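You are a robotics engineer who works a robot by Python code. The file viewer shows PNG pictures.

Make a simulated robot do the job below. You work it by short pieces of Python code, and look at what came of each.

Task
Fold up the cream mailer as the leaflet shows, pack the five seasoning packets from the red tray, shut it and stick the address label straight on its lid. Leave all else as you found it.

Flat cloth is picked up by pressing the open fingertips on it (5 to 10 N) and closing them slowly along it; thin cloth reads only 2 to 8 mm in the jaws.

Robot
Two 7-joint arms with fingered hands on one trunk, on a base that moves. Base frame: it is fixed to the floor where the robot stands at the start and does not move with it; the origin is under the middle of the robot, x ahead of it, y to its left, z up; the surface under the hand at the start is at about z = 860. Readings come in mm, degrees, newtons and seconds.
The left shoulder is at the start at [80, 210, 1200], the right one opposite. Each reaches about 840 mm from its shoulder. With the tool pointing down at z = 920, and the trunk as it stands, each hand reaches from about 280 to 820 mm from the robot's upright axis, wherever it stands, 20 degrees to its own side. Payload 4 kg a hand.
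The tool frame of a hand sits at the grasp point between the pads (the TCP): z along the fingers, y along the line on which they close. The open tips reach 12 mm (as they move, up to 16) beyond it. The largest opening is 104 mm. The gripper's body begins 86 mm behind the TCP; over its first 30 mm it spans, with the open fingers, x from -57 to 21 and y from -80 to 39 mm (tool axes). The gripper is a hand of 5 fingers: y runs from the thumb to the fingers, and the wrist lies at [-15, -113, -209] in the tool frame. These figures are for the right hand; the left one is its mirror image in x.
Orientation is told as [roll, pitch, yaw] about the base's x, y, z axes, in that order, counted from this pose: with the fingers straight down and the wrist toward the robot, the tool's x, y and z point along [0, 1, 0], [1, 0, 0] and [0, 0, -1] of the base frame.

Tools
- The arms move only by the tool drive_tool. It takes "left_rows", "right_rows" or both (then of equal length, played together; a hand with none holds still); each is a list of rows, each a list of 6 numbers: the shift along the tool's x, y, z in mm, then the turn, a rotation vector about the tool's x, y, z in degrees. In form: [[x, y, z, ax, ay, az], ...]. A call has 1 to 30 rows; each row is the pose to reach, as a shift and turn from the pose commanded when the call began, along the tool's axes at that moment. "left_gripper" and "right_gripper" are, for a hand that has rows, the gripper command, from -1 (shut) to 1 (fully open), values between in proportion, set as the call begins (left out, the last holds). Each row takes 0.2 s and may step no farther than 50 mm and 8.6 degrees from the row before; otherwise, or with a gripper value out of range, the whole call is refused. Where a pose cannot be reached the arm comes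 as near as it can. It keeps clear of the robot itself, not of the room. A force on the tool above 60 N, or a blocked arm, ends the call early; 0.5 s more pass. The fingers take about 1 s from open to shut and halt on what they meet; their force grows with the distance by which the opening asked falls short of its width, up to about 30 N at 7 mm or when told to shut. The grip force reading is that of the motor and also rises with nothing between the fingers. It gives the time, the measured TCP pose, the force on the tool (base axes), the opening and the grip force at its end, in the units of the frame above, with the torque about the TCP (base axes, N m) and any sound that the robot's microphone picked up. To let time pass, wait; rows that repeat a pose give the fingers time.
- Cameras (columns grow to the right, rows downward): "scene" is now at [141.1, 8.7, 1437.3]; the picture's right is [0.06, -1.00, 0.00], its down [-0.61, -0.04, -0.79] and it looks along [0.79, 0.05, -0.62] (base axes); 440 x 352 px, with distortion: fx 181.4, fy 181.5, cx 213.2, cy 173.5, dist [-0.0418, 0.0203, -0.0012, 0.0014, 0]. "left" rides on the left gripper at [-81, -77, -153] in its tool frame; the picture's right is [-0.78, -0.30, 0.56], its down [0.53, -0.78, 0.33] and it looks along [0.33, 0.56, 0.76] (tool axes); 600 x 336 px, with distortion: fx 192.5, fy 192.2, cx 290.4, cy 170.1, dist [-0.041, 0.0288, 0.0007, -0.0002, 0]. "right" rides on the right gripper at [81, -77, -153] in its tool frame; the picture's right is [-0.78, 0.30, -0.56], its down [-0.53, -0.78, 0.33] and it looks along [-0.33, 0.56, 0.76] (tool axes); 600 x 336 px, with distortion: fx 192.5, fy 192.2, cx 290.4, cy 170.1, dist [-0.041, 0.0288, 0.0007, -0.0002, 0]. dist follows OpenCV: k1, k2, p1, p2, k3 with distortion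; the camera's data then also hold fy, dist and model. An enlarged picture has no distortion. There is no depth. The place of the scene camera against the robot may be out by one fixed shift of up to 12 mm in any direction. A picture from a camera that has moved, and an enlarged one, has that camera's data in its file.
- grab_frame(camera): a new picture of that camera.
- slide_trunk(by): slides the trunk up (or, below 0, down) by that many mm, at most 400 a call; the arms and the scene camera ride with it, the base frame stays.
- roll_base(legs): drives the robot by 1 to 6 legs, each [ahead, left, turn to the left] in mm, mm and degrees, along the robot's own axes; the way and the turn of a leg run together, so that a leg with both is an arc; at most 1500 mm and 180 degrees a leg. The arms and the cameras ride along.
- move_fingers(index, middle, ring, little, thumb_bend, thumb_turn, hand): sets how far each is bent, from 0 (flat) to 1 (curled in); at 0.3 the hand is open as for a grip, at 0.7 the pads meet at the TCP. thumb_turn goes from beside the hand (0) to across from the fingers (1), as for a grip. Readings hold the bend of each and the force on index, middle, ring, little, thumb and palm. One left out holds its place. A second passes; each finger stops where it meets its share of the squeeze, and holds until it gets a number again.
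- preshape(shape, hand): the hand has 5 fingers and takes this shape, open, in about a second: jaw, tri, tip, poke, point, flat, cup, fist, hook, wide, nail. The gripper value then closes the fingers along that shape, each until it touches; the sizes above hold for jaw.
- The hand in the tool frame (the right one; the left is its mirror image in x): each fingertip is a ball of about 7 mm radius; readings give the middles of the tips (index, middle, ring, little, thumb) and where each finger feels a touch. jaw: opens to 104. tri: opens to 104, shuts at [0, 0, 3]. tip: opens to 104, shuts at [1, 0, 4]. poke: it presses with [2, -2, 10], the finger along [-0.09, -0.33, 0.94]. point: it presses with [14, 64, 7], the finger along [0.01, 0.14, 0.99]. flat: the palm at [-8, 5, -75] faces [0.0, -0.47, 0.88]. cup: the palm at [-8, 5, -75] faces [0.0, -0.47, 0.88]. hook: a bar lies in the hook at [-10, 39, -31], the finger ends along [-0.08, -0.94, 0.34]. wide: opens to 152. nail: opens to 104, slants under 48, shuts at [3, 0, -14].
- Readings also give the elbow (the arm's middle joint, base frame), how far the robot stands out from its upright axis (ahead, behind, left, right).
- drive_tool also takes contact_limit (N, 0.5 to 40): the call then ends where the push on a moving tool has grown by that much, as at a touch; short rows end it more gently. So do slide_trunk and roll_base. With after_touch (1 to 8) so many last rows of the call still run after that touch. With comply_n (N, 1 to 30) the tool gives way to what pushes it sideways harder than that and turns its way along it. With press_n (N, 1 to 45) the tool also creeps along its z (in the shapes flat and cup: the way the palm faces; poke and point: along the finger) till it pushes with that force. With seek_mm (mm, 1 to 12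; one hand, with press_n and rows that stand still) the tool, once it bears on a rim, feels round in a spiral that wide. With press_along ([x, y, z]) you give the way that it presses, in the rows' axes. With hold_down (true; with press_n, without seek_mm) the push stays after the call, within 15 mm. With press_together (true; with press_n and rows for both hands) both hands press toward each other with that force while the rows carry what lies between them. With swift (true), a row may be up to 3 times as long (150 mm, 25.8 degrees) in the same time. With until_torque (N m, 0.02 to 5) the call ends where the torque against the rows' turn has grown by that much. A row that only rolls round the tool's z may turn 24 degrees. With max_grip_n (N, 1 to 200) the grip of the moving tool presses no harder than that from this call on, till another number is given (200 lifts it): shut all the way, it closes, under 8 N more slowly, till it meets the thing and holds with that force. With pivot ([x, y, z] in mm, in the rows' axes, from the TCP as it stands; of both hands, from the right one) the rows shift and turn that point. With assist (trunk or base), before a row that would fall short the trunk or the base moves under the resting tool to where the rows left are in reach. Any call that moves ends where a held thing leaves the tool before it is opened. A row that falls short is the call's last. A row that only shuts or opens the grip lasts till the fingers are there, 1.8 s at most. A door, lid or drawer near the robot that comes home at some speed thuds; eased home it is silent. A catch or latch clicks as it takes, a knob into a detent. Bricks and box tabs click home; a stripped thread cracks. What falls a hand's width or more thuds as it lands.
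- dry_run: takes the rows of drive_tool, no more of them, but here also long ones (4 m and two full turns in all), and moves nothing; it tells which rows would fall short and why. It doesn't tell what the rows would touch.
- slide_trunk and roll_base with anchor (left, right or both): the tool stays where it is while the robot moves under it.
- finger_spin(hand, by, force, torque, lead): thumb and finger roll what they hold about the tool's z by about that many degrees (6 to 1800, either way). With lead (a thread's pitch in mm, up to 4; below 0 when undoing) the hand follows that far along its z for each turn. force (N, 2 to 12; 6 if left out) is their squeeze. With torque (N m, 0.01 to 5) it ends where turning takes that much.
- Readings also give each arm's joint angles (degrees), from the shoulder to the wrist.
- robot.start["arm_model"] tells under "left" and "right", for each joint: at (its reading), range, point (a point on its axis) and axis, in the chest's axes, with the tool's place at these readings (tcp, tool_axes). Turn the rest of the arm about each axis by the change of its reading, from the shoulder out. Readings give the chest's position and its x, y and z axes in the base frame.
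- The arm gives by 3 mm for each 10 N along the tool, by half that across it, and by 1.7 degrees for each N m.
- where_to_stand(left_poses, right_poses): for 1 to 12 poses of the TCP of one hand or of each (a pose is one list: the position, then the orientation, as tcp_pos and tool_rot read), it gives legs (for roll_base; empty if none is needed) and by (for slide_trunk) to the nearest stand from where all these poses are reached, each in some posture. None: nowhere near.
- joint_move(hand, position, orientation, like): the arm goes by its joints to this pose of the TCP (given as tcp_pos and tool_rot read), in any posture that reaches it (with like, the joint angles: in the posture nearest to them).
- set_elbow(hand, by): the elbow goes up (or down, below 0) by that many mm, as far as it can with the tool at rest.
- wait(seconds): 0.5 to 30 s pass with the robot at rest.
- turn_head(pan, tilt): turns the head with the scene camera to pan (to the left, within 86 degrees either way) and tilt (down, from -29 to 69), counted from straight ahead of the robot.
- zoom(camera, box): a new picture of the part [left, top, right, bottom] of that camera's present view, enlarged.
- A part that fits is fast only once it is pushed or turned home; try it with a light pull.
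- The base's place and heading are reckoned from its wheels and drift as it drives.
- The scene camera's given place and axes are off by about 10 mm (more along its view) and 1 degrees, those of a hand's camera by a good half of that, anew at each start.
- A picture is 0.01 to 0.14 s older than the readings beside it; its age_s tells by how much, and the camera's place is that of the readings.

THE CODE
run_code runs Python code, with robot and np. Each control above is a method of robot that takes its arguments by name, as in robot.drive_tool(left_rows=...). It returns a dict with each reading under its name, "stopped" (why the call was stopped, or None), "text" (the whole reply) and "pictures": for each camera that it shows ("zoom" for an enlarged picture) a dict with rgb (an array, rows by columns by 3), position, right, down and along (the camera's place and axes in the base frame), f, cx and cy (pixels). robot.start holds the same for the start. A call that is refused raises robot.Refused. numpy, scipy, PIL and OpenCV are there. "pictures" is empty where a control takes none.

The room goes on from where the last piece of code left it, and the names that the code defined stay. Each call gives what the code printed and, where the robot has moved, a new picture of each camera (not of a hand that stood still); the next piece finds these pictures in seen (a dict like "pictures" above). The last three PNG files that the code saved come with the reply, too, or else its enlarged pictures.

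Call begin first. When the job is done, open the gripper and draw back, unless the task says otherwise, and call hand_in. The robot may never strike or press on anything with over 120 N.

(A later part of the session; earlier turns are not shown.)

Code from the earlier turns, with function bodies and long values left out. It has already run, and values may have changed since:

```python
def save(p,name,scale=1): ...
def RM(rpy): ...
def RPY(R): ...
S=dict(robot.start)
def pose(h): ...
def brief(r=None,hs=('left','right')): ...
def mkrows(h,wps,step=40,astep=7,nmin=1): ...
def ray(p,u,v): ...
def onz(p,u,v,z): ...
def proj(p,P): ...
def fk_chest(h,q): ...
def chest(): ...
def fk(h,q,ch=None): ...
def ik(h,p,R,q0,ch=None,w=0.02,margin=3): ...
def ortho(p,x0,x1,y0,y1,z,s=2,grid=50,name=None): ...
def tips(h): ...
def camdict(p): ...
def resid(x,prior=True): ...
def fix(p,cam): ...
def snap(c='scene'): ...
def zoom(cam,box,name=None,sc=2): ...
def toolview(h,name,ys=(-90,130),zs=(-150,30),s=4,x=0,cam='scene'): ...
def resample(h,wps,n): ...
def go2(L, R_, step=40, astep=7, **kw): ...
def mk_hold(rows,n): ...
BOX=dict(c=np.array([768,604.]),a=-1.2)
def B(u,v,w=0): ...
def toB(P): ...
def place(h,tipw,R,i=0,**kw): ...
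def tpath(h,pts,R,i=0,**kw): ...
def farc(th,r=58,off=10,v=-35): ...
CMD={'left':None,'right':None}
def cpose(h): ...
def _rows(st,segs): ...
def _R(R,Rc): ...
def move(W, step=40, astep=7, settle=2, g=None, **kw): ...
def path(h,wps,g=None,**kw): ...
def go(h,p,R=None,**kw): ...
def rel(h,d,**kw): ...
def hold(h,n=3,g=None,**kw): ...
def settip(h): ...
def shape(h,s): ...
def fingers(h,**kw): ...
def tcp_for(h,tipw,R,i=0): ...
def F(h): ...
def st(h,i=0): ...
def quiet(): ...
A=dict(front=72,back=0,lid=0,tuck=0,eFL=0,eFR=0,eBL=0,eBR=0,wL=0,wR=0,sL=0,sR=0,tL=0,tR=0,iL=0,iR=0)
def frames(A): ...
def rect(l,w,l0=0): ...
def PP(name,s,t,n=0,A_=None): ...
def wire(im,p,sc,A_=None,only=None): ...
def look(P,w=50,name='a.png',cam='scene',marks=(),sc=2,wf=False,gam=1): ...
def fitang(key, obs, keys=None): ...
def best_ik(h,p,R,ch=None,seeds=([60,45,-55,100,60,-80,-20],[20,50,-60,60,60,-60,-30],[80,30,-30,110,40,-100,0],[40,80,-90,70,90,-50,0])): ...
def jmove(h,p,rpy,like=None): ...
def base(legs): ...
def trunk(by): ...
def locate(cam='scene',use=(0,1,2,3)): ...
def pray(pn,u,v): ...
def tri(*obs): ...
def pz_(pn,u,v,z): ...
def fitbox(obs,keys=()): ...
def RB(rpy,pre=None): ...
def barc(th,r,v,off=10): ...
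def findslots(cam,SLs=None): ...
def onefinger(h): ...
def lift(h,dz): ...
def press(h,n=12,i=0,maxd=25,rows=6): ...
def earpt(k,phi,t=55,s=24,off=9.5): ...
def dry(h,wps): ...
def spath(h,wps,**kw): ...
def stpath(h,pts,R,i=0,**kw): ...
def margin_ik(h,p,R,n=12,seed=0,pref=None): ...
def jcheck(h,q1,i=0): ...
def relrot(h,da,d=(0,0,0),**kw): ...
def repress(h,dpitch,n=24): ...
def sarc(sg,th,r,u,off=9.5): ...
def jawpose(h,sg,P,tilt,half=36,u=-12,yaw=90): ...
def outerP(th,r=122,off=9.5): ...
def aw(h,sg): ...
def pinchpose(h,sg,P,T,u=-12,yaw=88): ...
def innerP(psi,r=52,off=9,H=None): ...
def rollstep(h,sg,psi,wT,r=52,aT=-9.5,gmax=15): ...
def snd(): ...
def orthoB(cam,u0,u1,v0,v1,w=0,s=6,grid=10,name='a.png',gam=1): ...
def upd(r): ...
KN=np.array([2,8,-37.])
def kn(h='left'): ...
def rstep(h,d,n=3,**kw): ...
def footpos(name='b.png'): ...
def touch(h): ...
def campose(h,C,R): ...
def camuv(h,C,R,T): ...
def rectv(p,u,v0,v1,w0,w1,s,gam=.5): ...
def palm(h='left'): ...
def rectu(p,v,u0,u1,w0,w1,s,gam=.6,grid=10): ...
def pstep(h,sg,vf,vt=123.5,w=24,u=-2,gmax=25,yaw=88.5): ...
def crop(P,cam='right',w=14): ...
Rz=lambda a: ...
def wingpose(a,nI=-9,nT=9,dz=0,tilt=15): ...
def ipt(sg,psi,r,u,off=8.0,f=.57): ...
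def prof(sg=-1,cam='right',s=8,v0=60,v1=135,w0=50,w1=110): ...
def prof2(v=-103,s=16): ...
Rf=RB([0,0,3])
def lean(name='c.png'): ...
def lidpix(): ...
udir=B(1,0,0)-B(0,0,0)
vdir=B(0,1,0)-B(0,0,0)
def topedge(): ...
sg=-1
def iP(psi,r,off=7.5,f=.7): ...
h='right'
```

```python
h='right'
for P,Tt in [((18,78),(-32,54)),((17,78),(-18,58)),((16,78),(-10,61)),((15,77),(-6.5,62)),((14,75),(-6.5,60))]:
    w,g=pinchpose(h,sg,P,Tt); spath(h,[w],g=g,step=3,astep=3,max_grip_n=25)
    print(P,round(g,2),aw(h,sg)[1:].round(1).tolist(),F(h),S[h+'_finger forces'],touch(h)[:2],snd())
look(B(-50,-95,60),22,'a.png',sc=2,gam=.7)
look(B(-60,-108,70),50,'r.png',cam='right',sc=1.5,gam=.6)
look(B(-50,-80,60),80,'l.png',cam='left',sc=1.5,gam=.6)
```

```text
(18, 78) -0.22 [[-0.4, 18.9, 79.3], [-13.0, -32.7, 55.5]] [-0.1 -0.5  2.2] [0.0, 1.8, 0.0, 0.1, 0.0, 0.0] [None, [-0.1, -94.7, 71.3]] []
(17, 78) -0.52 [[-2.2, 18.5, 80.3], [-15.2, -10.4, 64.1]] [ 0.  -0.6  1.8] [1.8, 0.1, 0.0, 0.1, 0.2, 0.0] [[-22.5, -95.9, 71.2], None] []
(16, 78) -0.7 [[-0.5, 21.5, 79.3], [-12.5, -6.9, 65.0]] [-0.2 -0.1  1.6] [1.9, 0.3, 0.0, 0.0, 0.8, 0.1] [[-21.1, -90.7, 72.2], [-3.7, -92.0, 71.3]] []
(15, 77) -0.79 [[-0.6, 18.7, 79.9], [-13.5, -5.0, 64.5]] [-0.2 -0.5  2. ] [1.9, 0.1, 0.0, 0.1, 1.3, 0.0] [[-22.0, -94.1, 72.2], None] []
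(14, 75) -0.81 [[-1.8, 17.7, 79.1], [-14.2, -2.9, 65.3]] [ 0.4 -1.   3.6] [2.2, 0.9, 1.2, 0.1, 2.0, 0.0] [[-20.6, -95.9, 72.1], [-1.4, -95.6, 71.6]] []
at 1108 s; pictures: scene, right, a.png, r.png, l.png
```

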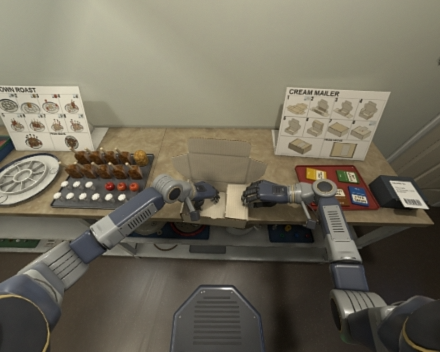

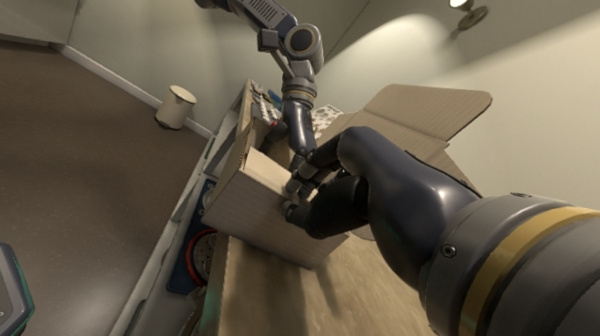

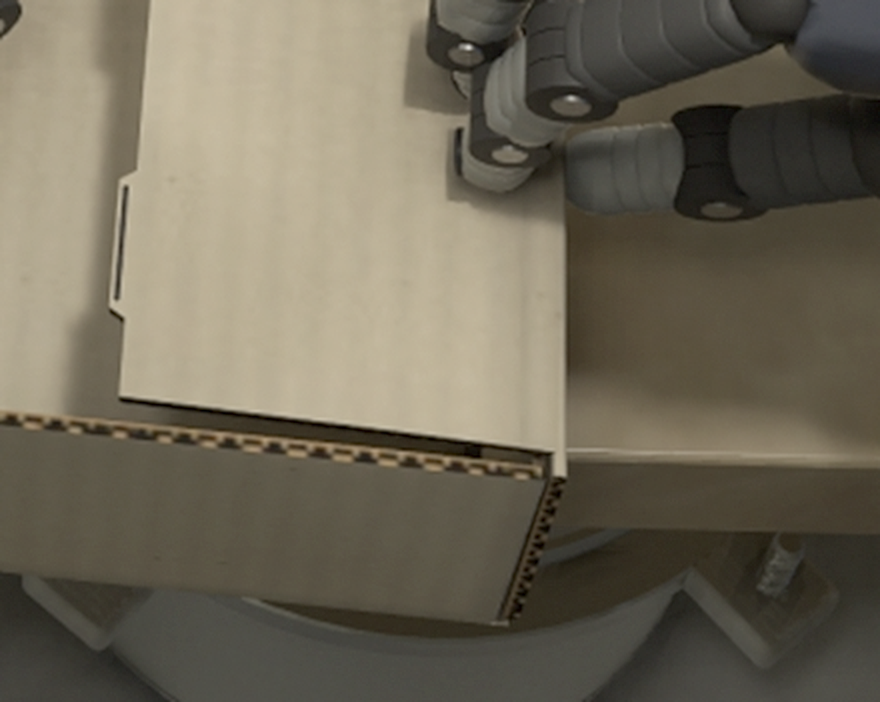

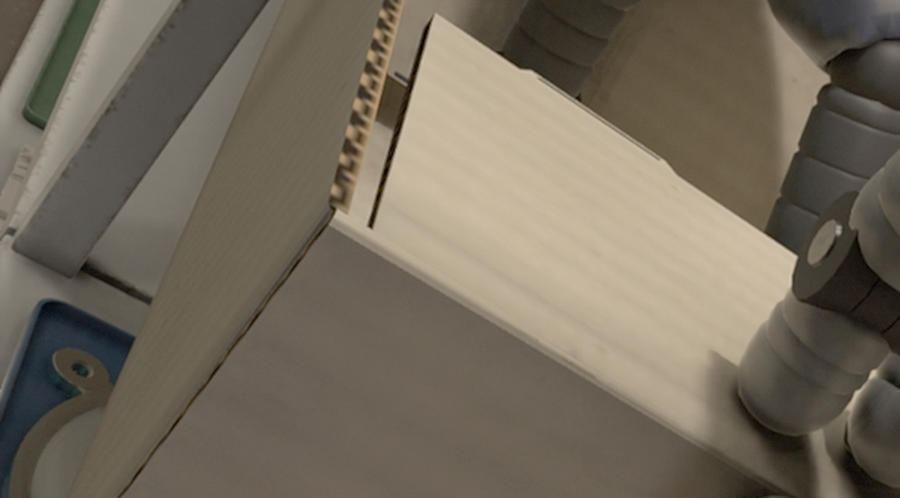

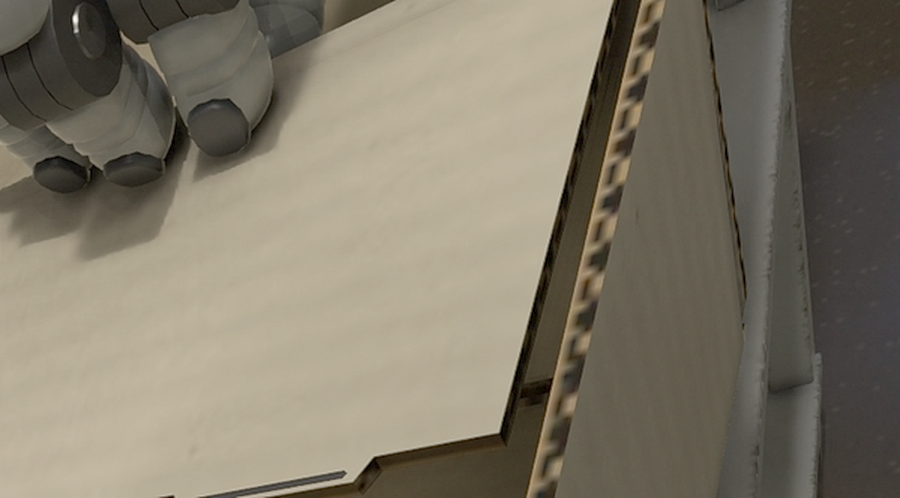

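```python
h='right'
def psi_meas():
    # tab edge seen by the left camera
    return None
for k in range(4):
    rel(h,np.array([0,0,-2.])-vdir*0.5,step=2)
    print(k,aw(h,sg)[1:].round(1).tolist(),F(h),S[h+'_finger forces'],touch(h)[:2],snd())
look(B(-50,-95,60),22,'a.png',sc=2,gam=.7)
look(B(-60,-108,70),25,'r.png',cam='right',sc=1.5,gam=.6)
look(B(-50,-80,60),80,'l.png',cam='left',sc=1.5,gam=.6)
```

```text
0 [[-1.8, 15.3, 77.7], [-13.8, -5.2, 64.0]] [-0.8 -0.7  6.2] [1.9, 1.9, 1.7, 0.0, 2.3, 0.1] [[-18.9, -101.9, 70.5], [-0.6, -98.1, 70.7]] []
1 [[-2.5, 14.2, 75.8], [-14.3, -6.3, 63.2]] [ 1.2 -1.1  8. ] [2.4, 1.0, 3.8, 0.0, 2.7, 0.0] [[-18.7, -104.2, 69.0], [1.4, -99.4, 68.7]] []
2 [[-0.5, 13.1, 76.1], [-13.7, -7.3, 63.6]] [-0.9 -0.2  9.3] [2.8, 1.1, 4.5, 0.0, 2.8, 0.0] [[-17.3, -104.3, 68.8], [1.2, -101.2, 68.3]] []
3 [[-1.2, 14.7, 75.9], [-14.4, -5.7, 63.4]] [ 0.2  1.1 12.1] [4.9, 2.8, 4.2, 0.1, 1.4, 0.0] [[-18.6, -103.1, 69.5], [1.5, -98.6, 68.2]] []
at 1112 s; pictures: scene, right, a.png, r.png, l.png
```

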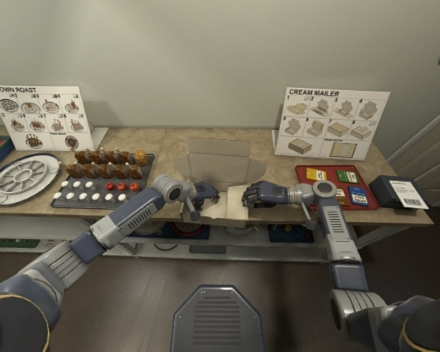

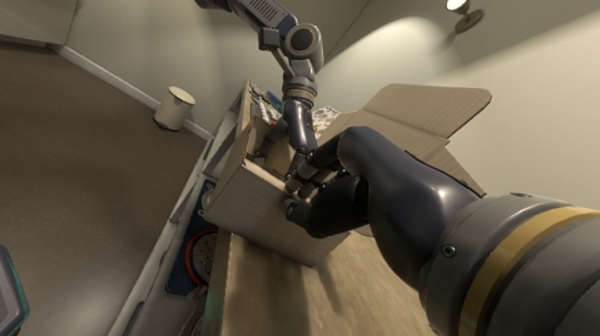

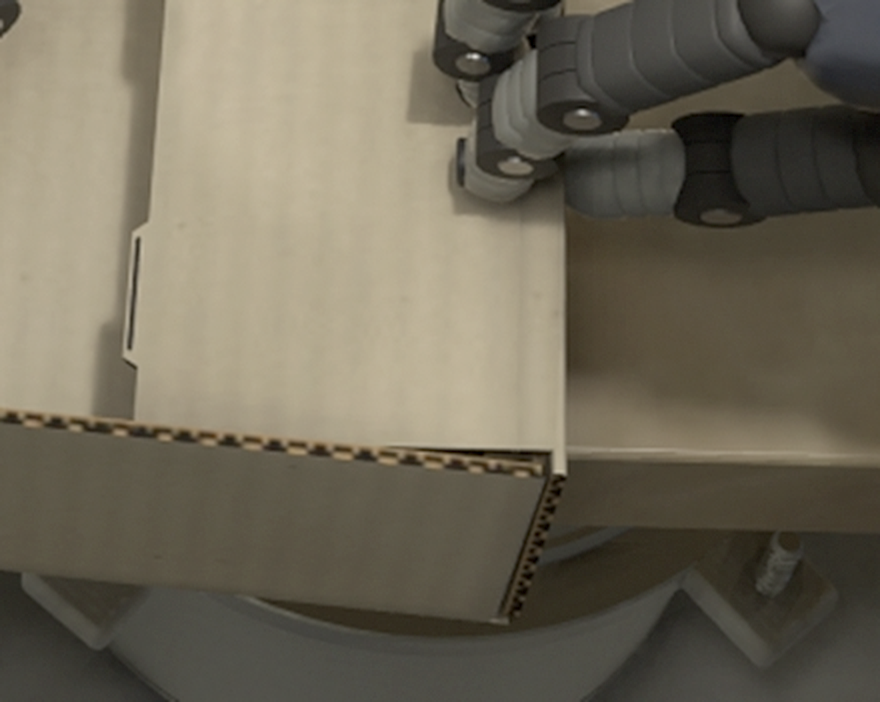

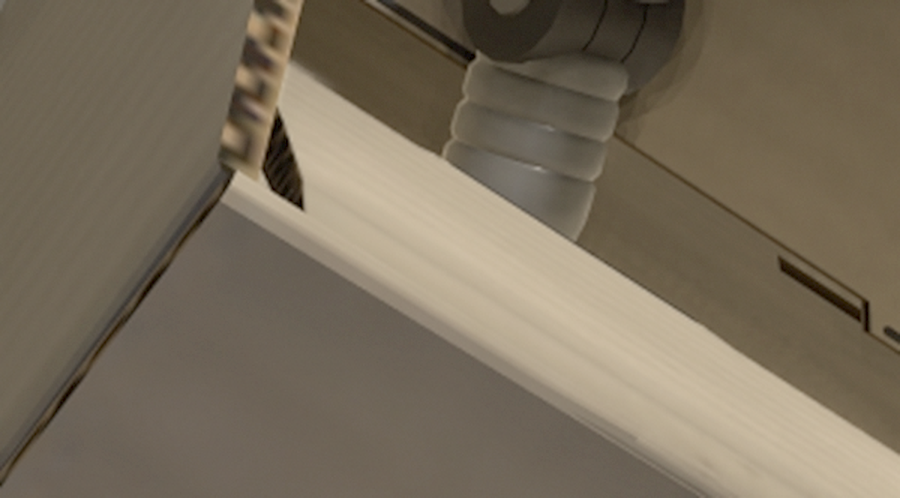

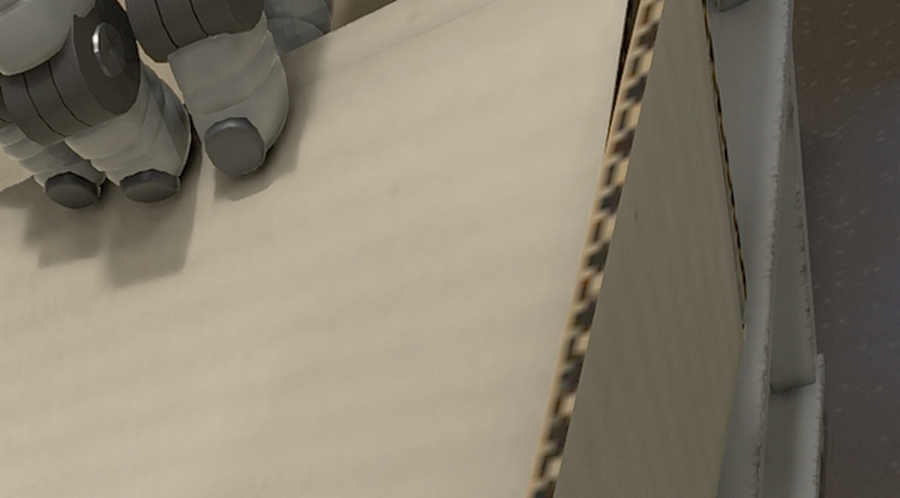

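```python
h='right'
def roll2(h,sg,psi,wT,r,aT=-7.5,gmax=15):
    P=innerP(psi,r,off=8,H=(6.3,70)); w,g=pinchpose(h,sg,P,(aT,wT)); spath(h,[w],g=g,step=4,astep=3,max_grip_n=gmax)
    print(psi,P.round(0),round(g,2),aw(h,sg)[1:].round(1).tolist(),F(h),S[h+'_finger forces'],snd())
for psi,wT,r in [(108,57,18),(118,52,26),(130,46,34),(142,39,42),(152,33,48),(160,28,50)]:
    roll2(h,sg,psi,wT,r)
look(B(-40,-100,0),22,'l.png',cam='left',sc=1.5,gam=.6)
look(B(-40,-100,40),25,'a.png',sc=1.5,gam=.7)
```

```text
108 [26. 72.] -0.59 [[-0.1, 25.3, 72.6], [-12.1, -4.7, 60.2]] [-0.2 -2.5  2.4] [0.3, 1.4, 0.0, 0.0, 2.3, 0.0] []
118 [33. 65.] -0.48 [[-3.1, 34.8, 67.5], [-14.4, -5.1, 54.5]] [-0.1 -0.4  2. ] [1.5, 0.4, 0.5, 0.0, 4.0, 0.0] []
130 [37. 54.] -0.41 [[-2.7, 39.8, 56.1], [-14.7, -6.7, 47.0]] [-0.1 -0.4  4.8] [0.3, 3.4, 0.0, 0.0, 2.0, 0.1] []
142 [38. 42.] -0.41 [[-1.3, 38.2, 44.0], [-14.6, -5.3, 41.9]] [-0.3 -1.7  5.1] [0.0, 2.7, 0.1, 0.0, 3.9, 0.0] []
152 [36. 31.] -0.46 [[-1.2, 36.7, 33.5], [-13.1, -5.6, 34.5]] [-0.3 -1.3  3. ] [0.1, 1.3, 1.2, 0.0, 2.9, 0.0] []
160 [31. 26.] -0.55 [[-1.6, 30.8, 30.2], [-14.5, -4.8, 32.7]] [-0.6 -2.2 10.2] [2.2, 2.4, 0.5, 0.0, 5.1, 0.1] []
at 1121 s; pictures: scene, right, l.png, a.png
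```

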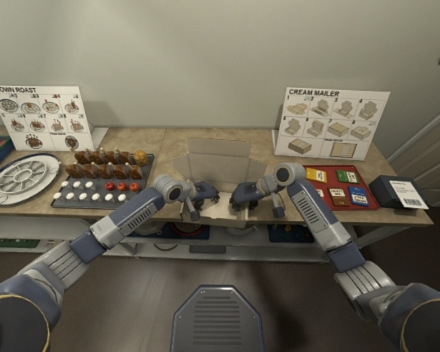

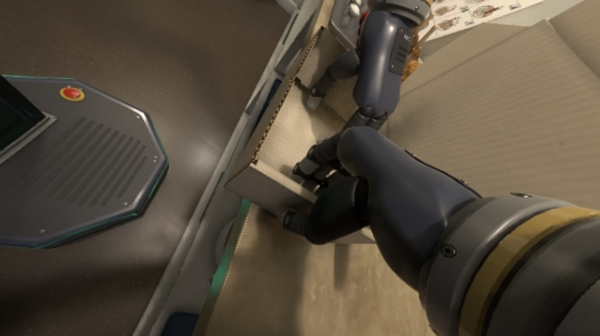

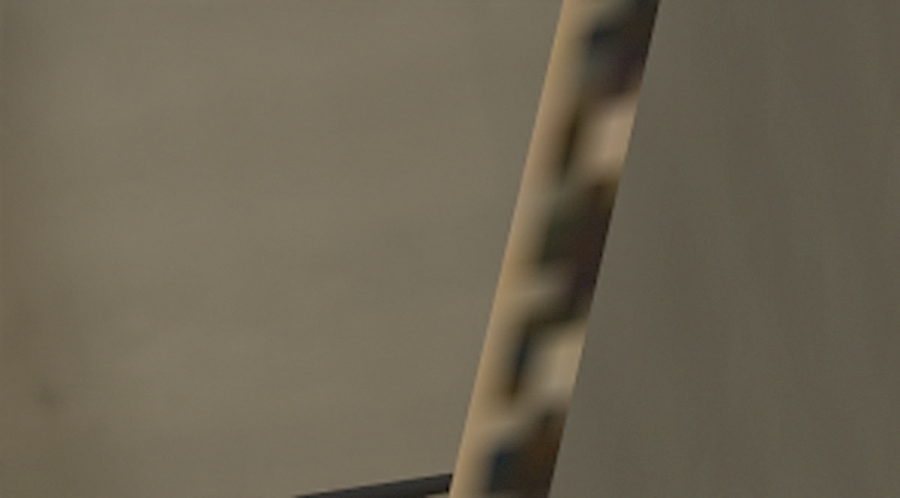

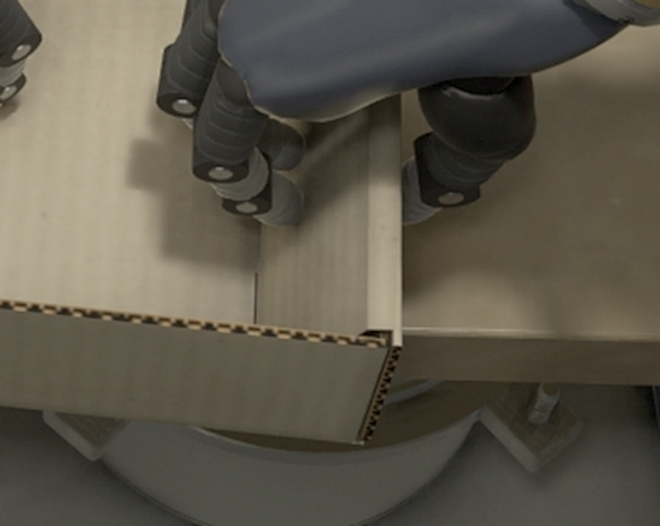

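```python
h='right'
ims=[crop(B(-22,-88,0),'left',22)]
for psi,wT,r in [(165,27,49),(169,26,48),(173,26,47),(177,26,46),(181,26,46)]:
    roll2(h,sg,psi,wT,r,gmax=25); ims.append(crop(B(-22,-110+71*np.sin(np.radians(180-psi)),0),'left',22))
save(np.vstack([np.hstack(ims[i:i+2]) for i in (0,2,4)]),'c.png')
look(B(-40,-100,40),18,'a.png',sc=1.5,gam=.7)
```

```text
165 [27. 25.] -0.64 [[-1.8, 30.5, 30.2], [-13.6, -4.8, 32.6]] [ 0.8 -0.7  8.7] [7.3, 6.9, 1.7, 0.0, 14.9, 0.1] []
169 [23. 24.] -0.7 [[-0.5, 27.9, 29.2], [-12.0, -4.2, 31.4]] [1.1 0.8 9.8] [8.8, 8.1, 2.5, 0.1, 17.3, 0.1] []
173 [20. 24.] -0.77 [[-2.1, 27.0, 29.4], [-14.5, -4.0, 31.9]] [1.5 2.9 8.4] [12.5, 10.3, 3.8, 0.0, 22.2, 0.0] []
177 [17. 24.] -0.83 [[-2.1, 26.7, 29.3], [-14.4, -4.3, 31.7]] [0.8 4.9 9.6] [13.5, 10.6, 4.2, 0.0, 21.9, 0.1] []
OFF right [-0.1  6.6  4.9] [ 1.1 -0.8  0.3] [1.2, 7.6, 9.6] []
181 [13. 24.] -0.89 [[-1.6, 27.3, 29.4], [-14.4, -4.3, 32.4]] [ 0.9  6.9 10. ] [14.4, 12.2, 4.1, 0.0, 21.2, 0.0] []
at 1126 s; pictures: scene, right, z.png, c.png, a.png
```

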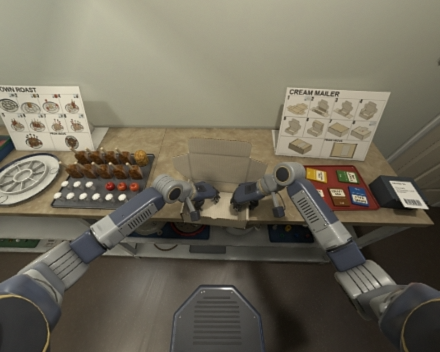

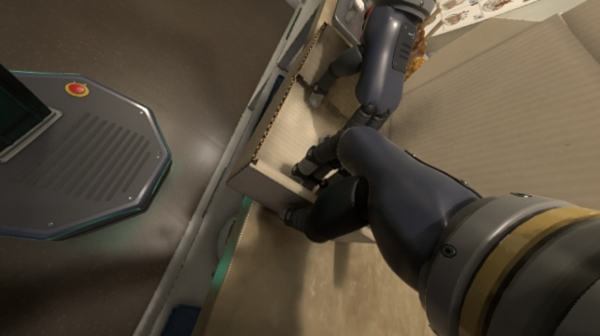

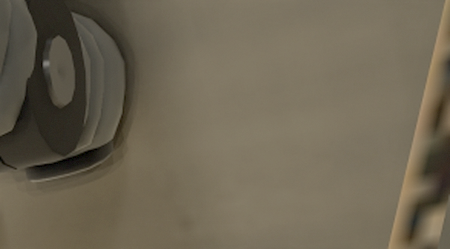

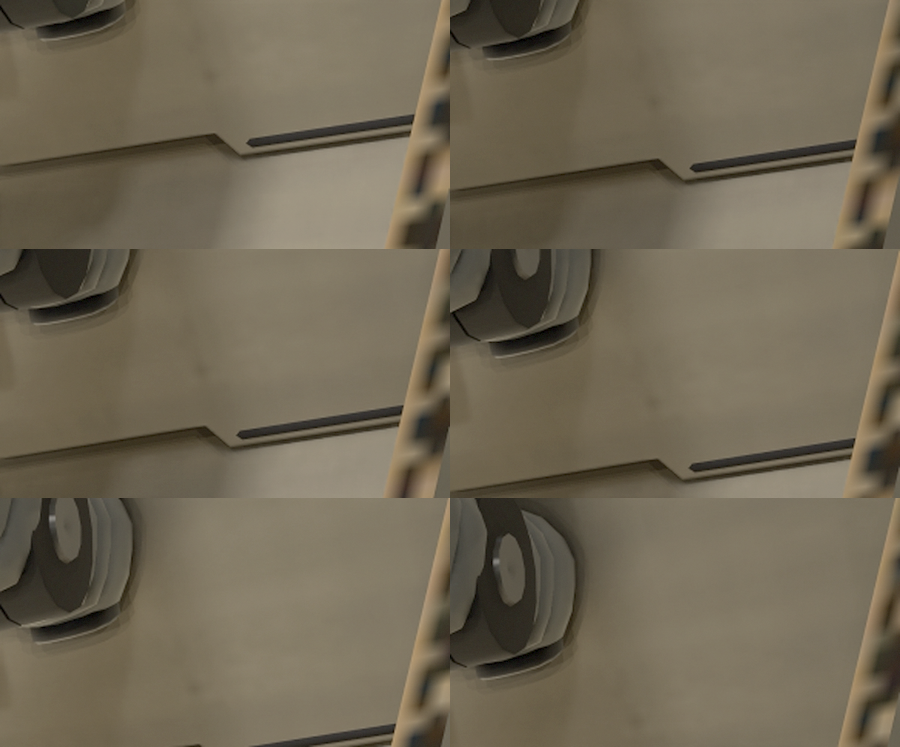

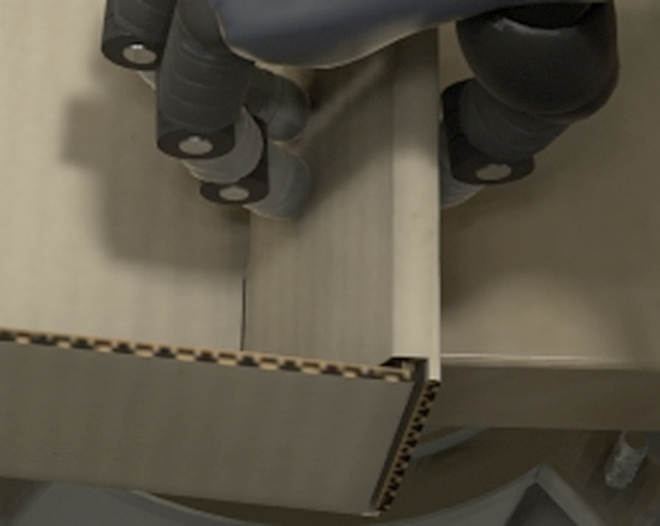

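```python
h='right'
p,R=cpose(h); pm,Rm=pose(h)
def pin(h,sg,ac,w,tilt,g,gmax=30,u=-12,**kw):
    R=RB([0,-tilt,-sg*88]); path(h,[(B(u,sg*(116-ac),w),R)],g=g,step=1.5,astep=1.5,max_grip_n=gmax,settle=3,**kw)
    print(ac,w,tilt,aw(h,sg).round(1).tolist(),F(h),S[h+'_finger forces'],snd())
print(toB(pm),RPY(Rm),toB(p))
t0=-RPY(Rm)[1]; a0=116+toB(pm)[1]; w0=toB(pm)[2]
pin(h,sg,a0-1,w0,t0,-0.9,u=toB(pm)[0])
pin(h,sg,a0-2,w0+2,t0+4,-0.95,u=toB(pm)[0])
pin(h,sg,a0-4,w0+3,t0+8,-1,u=toB(pm)[0])
look(B(-22,-95,0),35,'l.png',cam='left',sc=1.5,gam=.6)
look(B(-40,-100,40),18,'a.png',sc=1.5,gam=.7)
```

```text
[ -13.1 -105.7   33.5] [-0.6  4.6 82.5] [ -12.3 -112.2   28.6]
9.331507968929927 33.5 -4.599999999999993 [[-18.3, 20.4, 31.0], [-0.3, 21.3, 29.4], [-13.4, -3.8, 32.6]] [ 1.3 -3.9  0.5] [10.1, 5.5, 2.5, 0.0, 21.9, 0.0] []
8.331507968929927 35.5 -0.5999999999999934 [[-20.8, 19.4, 30.5], [-3.6, 19.2, 30.0], [-15.1, 0.8, 31.5]] [-0.4 -3.4 -0.1] [10.9, 5.5, 2.6, 1.0, 22.7, 0.1] []
6.331507968929927 36.5 3.4000000000000066 [[-19.7, 17.2, 30.8], [-2.6, 17.2, 30.3], [-13.9, -1.4, 30.6]] [-0.2 -1.2 -2.3] [10.9, 5.4, 3.0, 2.3, 22.7, 0.0] []
at 1130 s; pictures: scene, right, l.png, a.png
```

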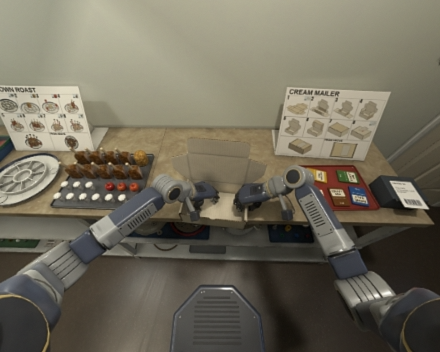

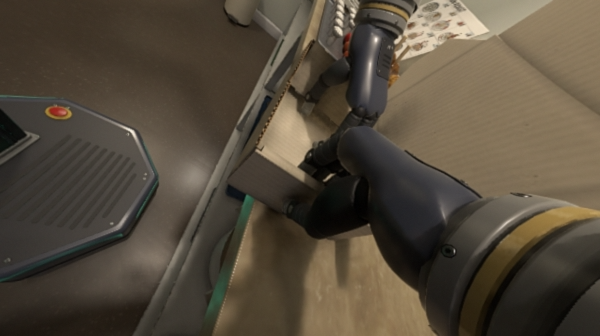

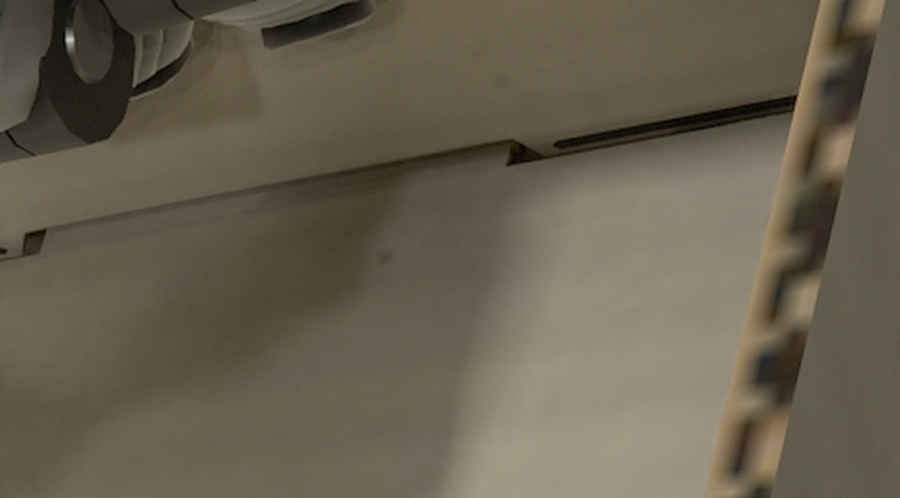

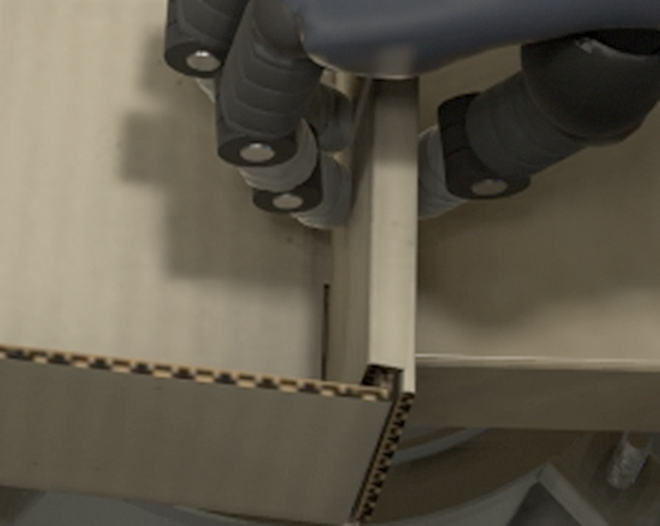

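```python
h='right'; u0=-13
ims=[]
for ac,w,tilt in [(6,35,0),(6,33,-4),(6,31,-8),(6,29,-12)]:
    pin(h,sg,ac,w,tilt,-1,u=u0); ims.append(crop(B(-24,-100,0),'left',20))
save(np.vstack([np.hstack(ims[i:i+2]) for i in (0,2)]),'c.png')
look(B(-40,-100,40),18,'a.png',sc=1.5,gam=.7)
```

```text
6 35 0 [[-19.5, 17.3, 30.3], [-2.4, 17.2, 29.8], [-13.0, -0.2, 30.9]] [-1.9 -1.6 -0.3] [10.8, 6.7, 2.9, 1.5, 23.3, 0.0] []
6 33 -4 [[-21.5, 17.4, 29.8], [-4.4, 17.3, 29.3], [-14.9, 0.0, 31.7]] [-0.5 -1.2  2.5] [11.9, 7.3, 2.6, 0.6, 23.4, 0.0] []
NEW heard: click, click, click, click
6 31 -8 [[-19.4, 17.8, 28.8], [-5.1, 17.4, 29.3], [-15.5, 0.4, 31.7]] [-2.  -0.5  7.2] [12.2, 8.3, 2.7, 0.0, 24.2, 0.0] ['heard: click, click, click, click']
6 29 -12 [[-18.4, 18.3, 29.0], [-3.4, 17.7, 29.3], [-15.0, -1.9, 33.3]] [-2.6 -0.9  9.4] [12.8, 8.3, 2.3, 0.0, 25.0, 0.1] []
at 1135 s; pictures: scene, right, z.png, c.png, a.png
```

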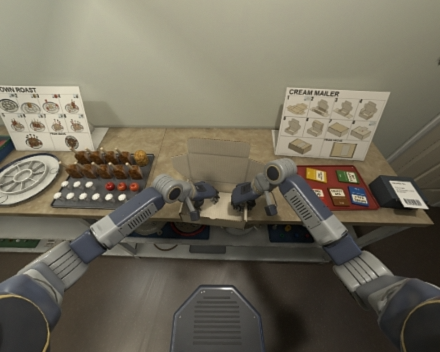

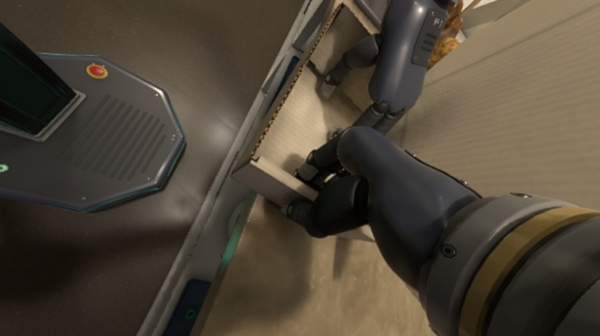

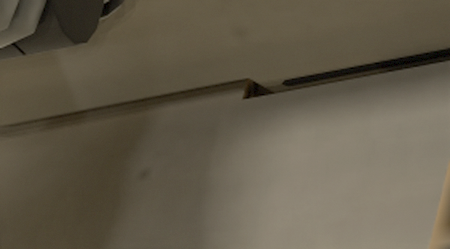

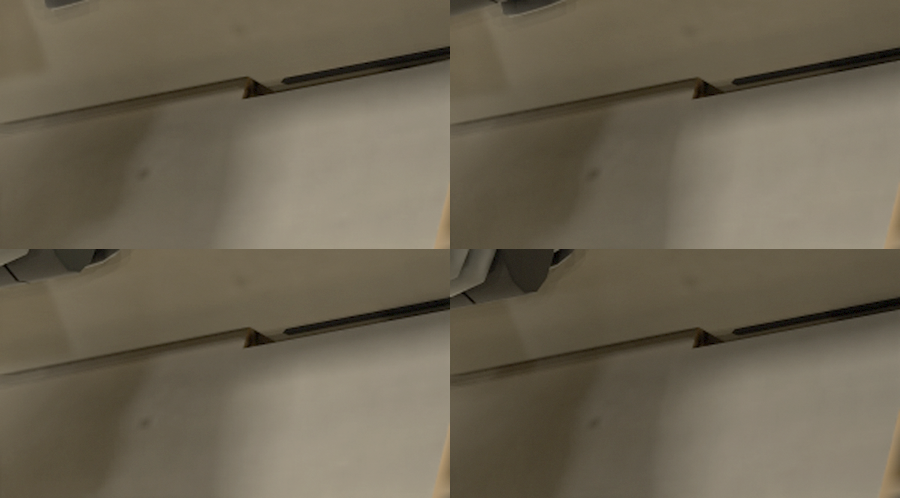

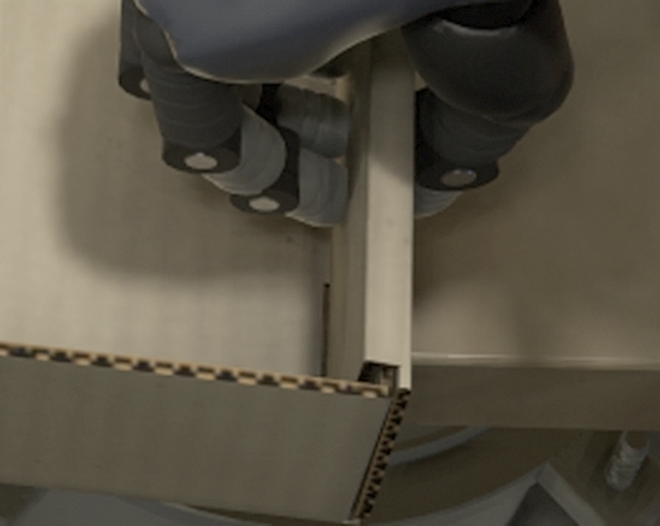

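```python
h='right'
pin(h,sg,6,31,-12,-0.92,u=u0,gmax=200); pin(h,sg,5,33,-8,-0.8,u=u0,gmax=200); pin(h,sg,4,35,0,-0.5,u=u0,gmax=200)
rel(h,[0,0,85],step=12); print(snd())
look(B(-22,-100,0),35,'l.png',cam='left',sc=1.5,gam=.6)
look(B(0,0,40),62,'a.png',wf=True)
```

```text
6 31 -12 [[-18.5, 18.1, 29.3], [-2.2, 18.2, 29.6], [-15.1, -2.1, 33.6]] [-2.2  0.1  5.7] [10.3, 5.5, 1.8, 0.0, 17.8, 0.0] []
NEW heard: click, click
5 33 -8 [[-18.4, 19.4, 27.0], [-1.4, 19.6, 27.0], [-14.3, -3.0, 32.0]] [-0.6 -0.9  0.3] [0.8, 0.3, 0.1, 0.1, 1.9, 0.0] ['heard: click, click']
4 35 0 [[-17.3, 23.6, 30.0], [-1.0, 23.5, 29.7], [-13.5, -17.2, 31.2]] [-0.1 -0.  -0.1] [0.0, 0.0, 0.1, 0.1, 0.0, 0.1] []
[]
at 1143 s; pictures: scene, right, l.png, a.png
```

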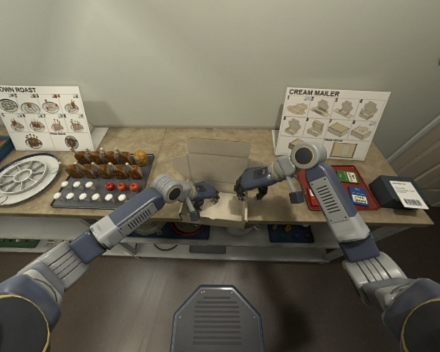

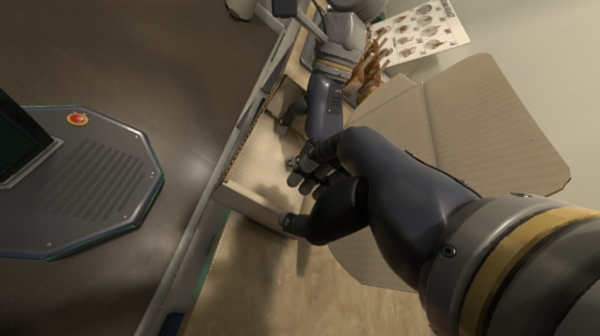

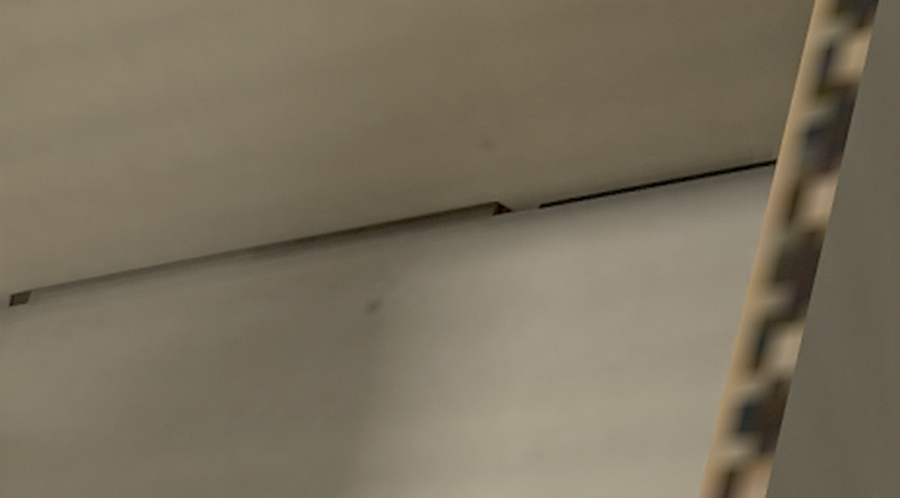

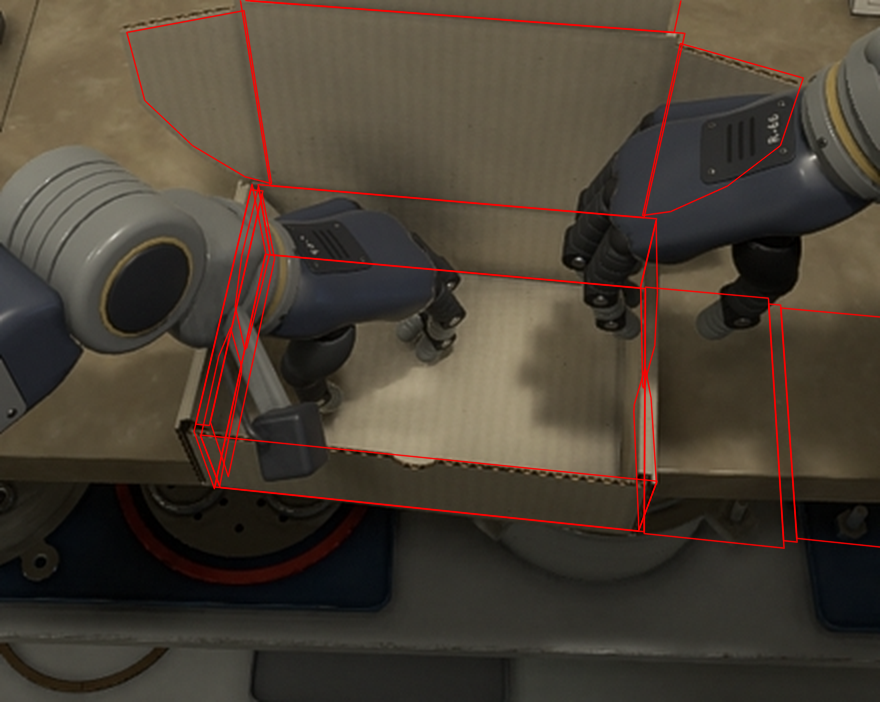

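```python
BOX['c']=np.array(BOX['c'])+3.3*vdir[:2]
A.update(sR=90,tR=90,iR=90)
h='right'
rel(h,[0,0,15],step=15)
shape(h,'fist'); fingers(h,thumb_bend=0.5,thumb_turn=0); upd(robot.wait(seconds=2)); settip(h)
KNr=KN*np.array([-1,1,1]); R=RB([0,-18,90])
stpath(h,[B(-4,-111,100)],R,i=KNr,step=10)
rel(h,[0,0,-25],step=2,contact_limit=2,settle=0)
print(kn(h),F(h),S[h+'_finger forces'],touch(h))
ims=[crop(B(-24,-106,0),'left',20)]
for n in (10,24):
    r=hold(h,4,press_n=n,press_along=[float(v) for v in pose(h)[1].T@[0,0,-1.]])
    print(n,kn(h),F(h),S[h+'_finger forces'],snd(),touch(h)); ims.append(crop(B(-24,-106,0),'left',20))
rstep(h,[0,0,10],n=2); rstep(h,[0,0,15],n=3); print(kn(h),F(h),snd()); ims.append(crop(B(-24,-106,0),'left',20))
save(np.vstack([np.hstack(ims[i:i+2]) for i in (0,2)]),'c.png')
look(B(-40,-100,40),18,'a.png',sc=1.5,gam=.7)
```

```text
[  -3.9 -112.2   80.7] [ 0.5 -0.6  0.6] [0.0, 1.4, 0.0, 0.0, 0.0, 0.0] [None, [3.3, -110.6, 72.7], None, None, None]
10 [  -2.2 -112.5   80.5] [1.2 0.3 8. ] [0.1, 9.2, 0.1, 0.1, 0.1, 0.1] [] [None, [5.0, -108.6, 72.4], None, None, None]
24 [  -2.6 -110.3   77.9] [ 1.3  1.5 18.6] [0.1, 23.0, 0.0, 0.0, 0.0, 0.1] [] [None, [5.3, -109.6, 70.3], None, None, None]
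[  -2.8 -111.5   91.4] [ 0.  -0.1  0.4] []
at 1159 s; pictures: scene, right, z.png, c.png, a.png
```

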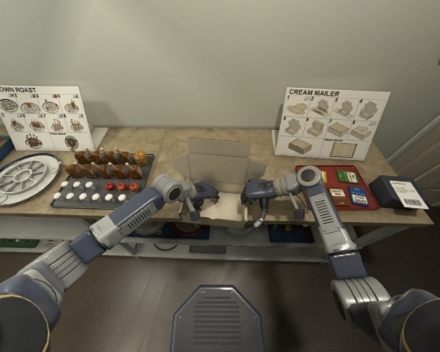

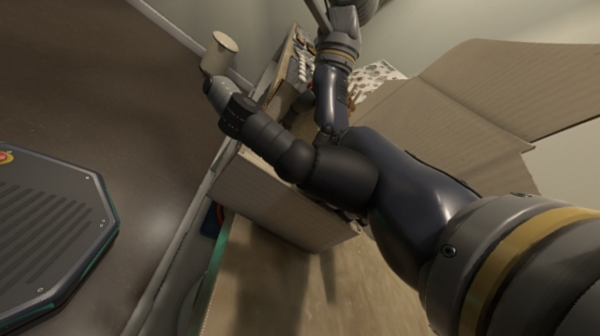

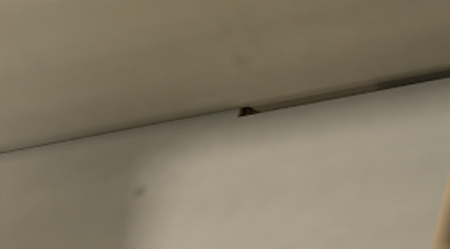

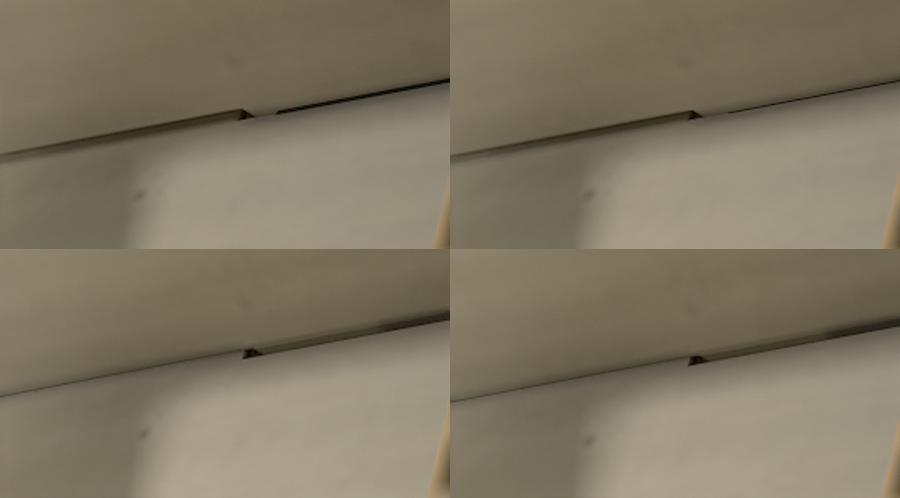

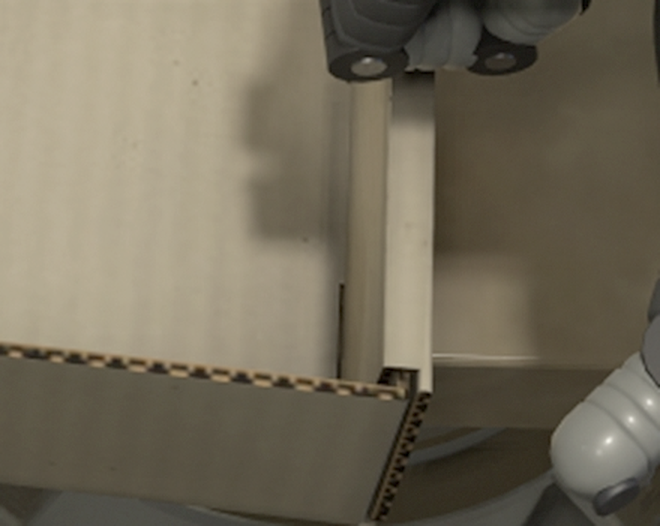

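```python
h='right'; CMD[h]=None; rel(h,[0,-10,60],step=20)
shape(h,'fist')
h='left'; lift(h,10); print(toB(tips(h))); 
rel(h,[0,0,100],step=20)
Rp=RB([0,0,-88.5])
spath(h,[(B(-8,100,125),Rp)],step=20,g=-0.1)
print(toB(tips(h)))
look(B(0,0,40),62,'a.png',wf=True)
```

```text
OFF left [ -2.    0.5 -11.4] [ 1.   0.9 -0.3] [-0.1, 1.2, -0.5] []
[[ 12.9   6.8  15.7]
 [ 25.9  16.6  15.7]
 [ 38.8  28.2  20.1]
 [ 52.4  34.6  32. ]
 [-25.5  60.   18.8]]
[[-11.7  72.6 120. ]
 [  4.1  71.6 120.1]
 [ 22.6  72.  123.7]
 [ 36.8  70.8 135.3]
 [ -7.5 133.8 120.1]]
at 1167 s; pictures: scene, right, left, a.png
```

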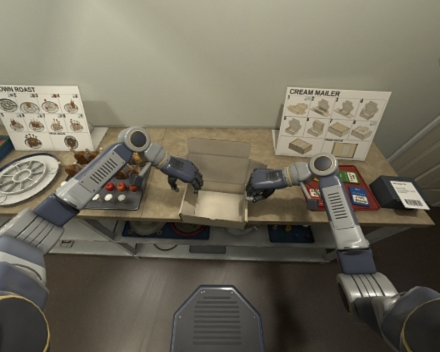

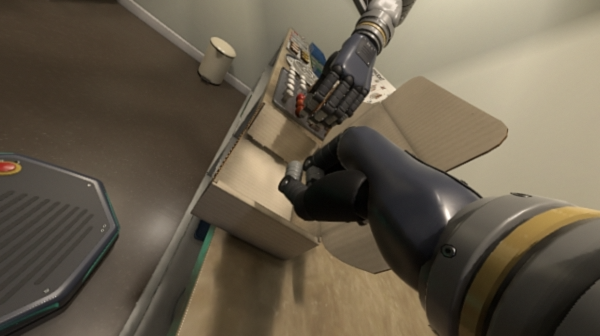

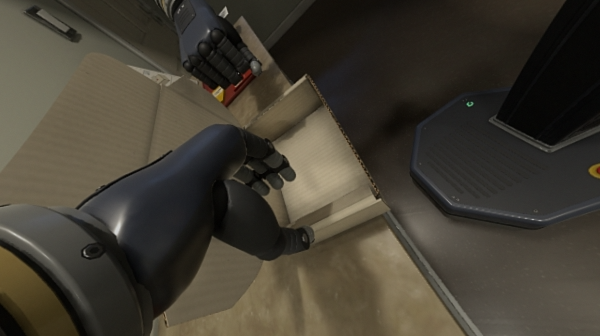

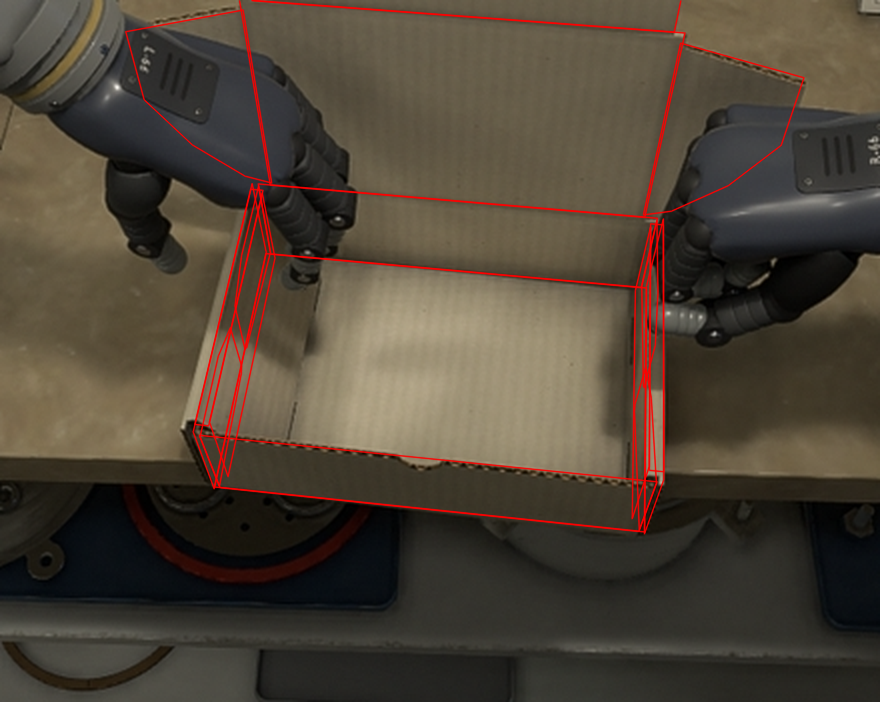

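```python
h='left'; sg=1
spath(h,[(B(-4,101,26),Rp)],step=12)
hr='right'; R=RB([0,4,94]); C=B(-100,-105,225); p=campose(hr,C,R)
spath(hr,[(p+[0,0,50],R),(p,R)],step=25)
ims=[]
for vf in (80,90,96,99,101):
    pstep(h,1,vf,w=26,u=-4,gmax=12)
ims.append(crop(B(-40,108,0)))
for ac,w,tilt in [(3,26,-3),(3,25,-6),(3,24,-9)]:
    pin(h,sg,ac,w,tilt,-0.92,u=-4,gmax=12); ims.append(crop(B(-40,108,0)))
save(np.vstack([np.hstack(ims[i:i+2]) for i in (0,2)]),'c.png')
```

```text
STOPPED stopped in row 4 (left hand): the held thing left the tool; the commanded pose is now the measured one
80 -0.46 [ 79.9  79.9  80.4 123.3] [0.0, 0.1, 0.0, 0.0, 0.0, 0.1] [-0.  -0.1  0.1] []
90 -0.65 [ 92.3  93.1  91.4 117.9] [0.4, 0.1, 0.0, 0.2, 0.4, 0.0] [ 0.2 -0.3  0. ] []
96 -0.77 [ 96.8  97.1  97.  120.7] [0.2, 0.4, 0.0, 0.4, 0.7, 0.1] [ 0.1 -0.2  0.1] []
99 -0.83 [101.  101.6 101.3 122.6] [1.1, 0.7, 0.1, 0.2, 1.9, 0.1] [-0.2 -0.2  0.3] []
101 -0.87 [100.8 101.4 101.3 122.6] [1.5, 1.6, 0.0, 0.0, 3.1, 0.0] [-0.1 -0.1  1.2] []
3 26 -3 [[-8.8, 12.2, 22.0], [8.3, 12.6, 22.0], [-3.4, -6.9, 25.4]] [ 0.1 -0.6  1.5] [6.0, 3.4, 1.3, 0.0, 9.7, 0.1] []
3 25 -6 [[-8.9, 12.7, 21.4], [7.5, 12.5, 22.3], [-4.3, -7.0, 24.5]] [ 0.7 -0.   1.9] [4.7, 2.9, 0.7, 0.0, 8.4, 0.1] []
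3 24 -9 [[-10.1, 13.3, 19.9], [6.8, 12.4, 21.5], [-4.1, -6.8, 24.6]] [-0.1  0.5  4. ] [6.1, 2.8, 0.7, 0.1, 10.3, 0.0] []
at 1183 s; pictures: scene, right, left, z.png, c.png
```

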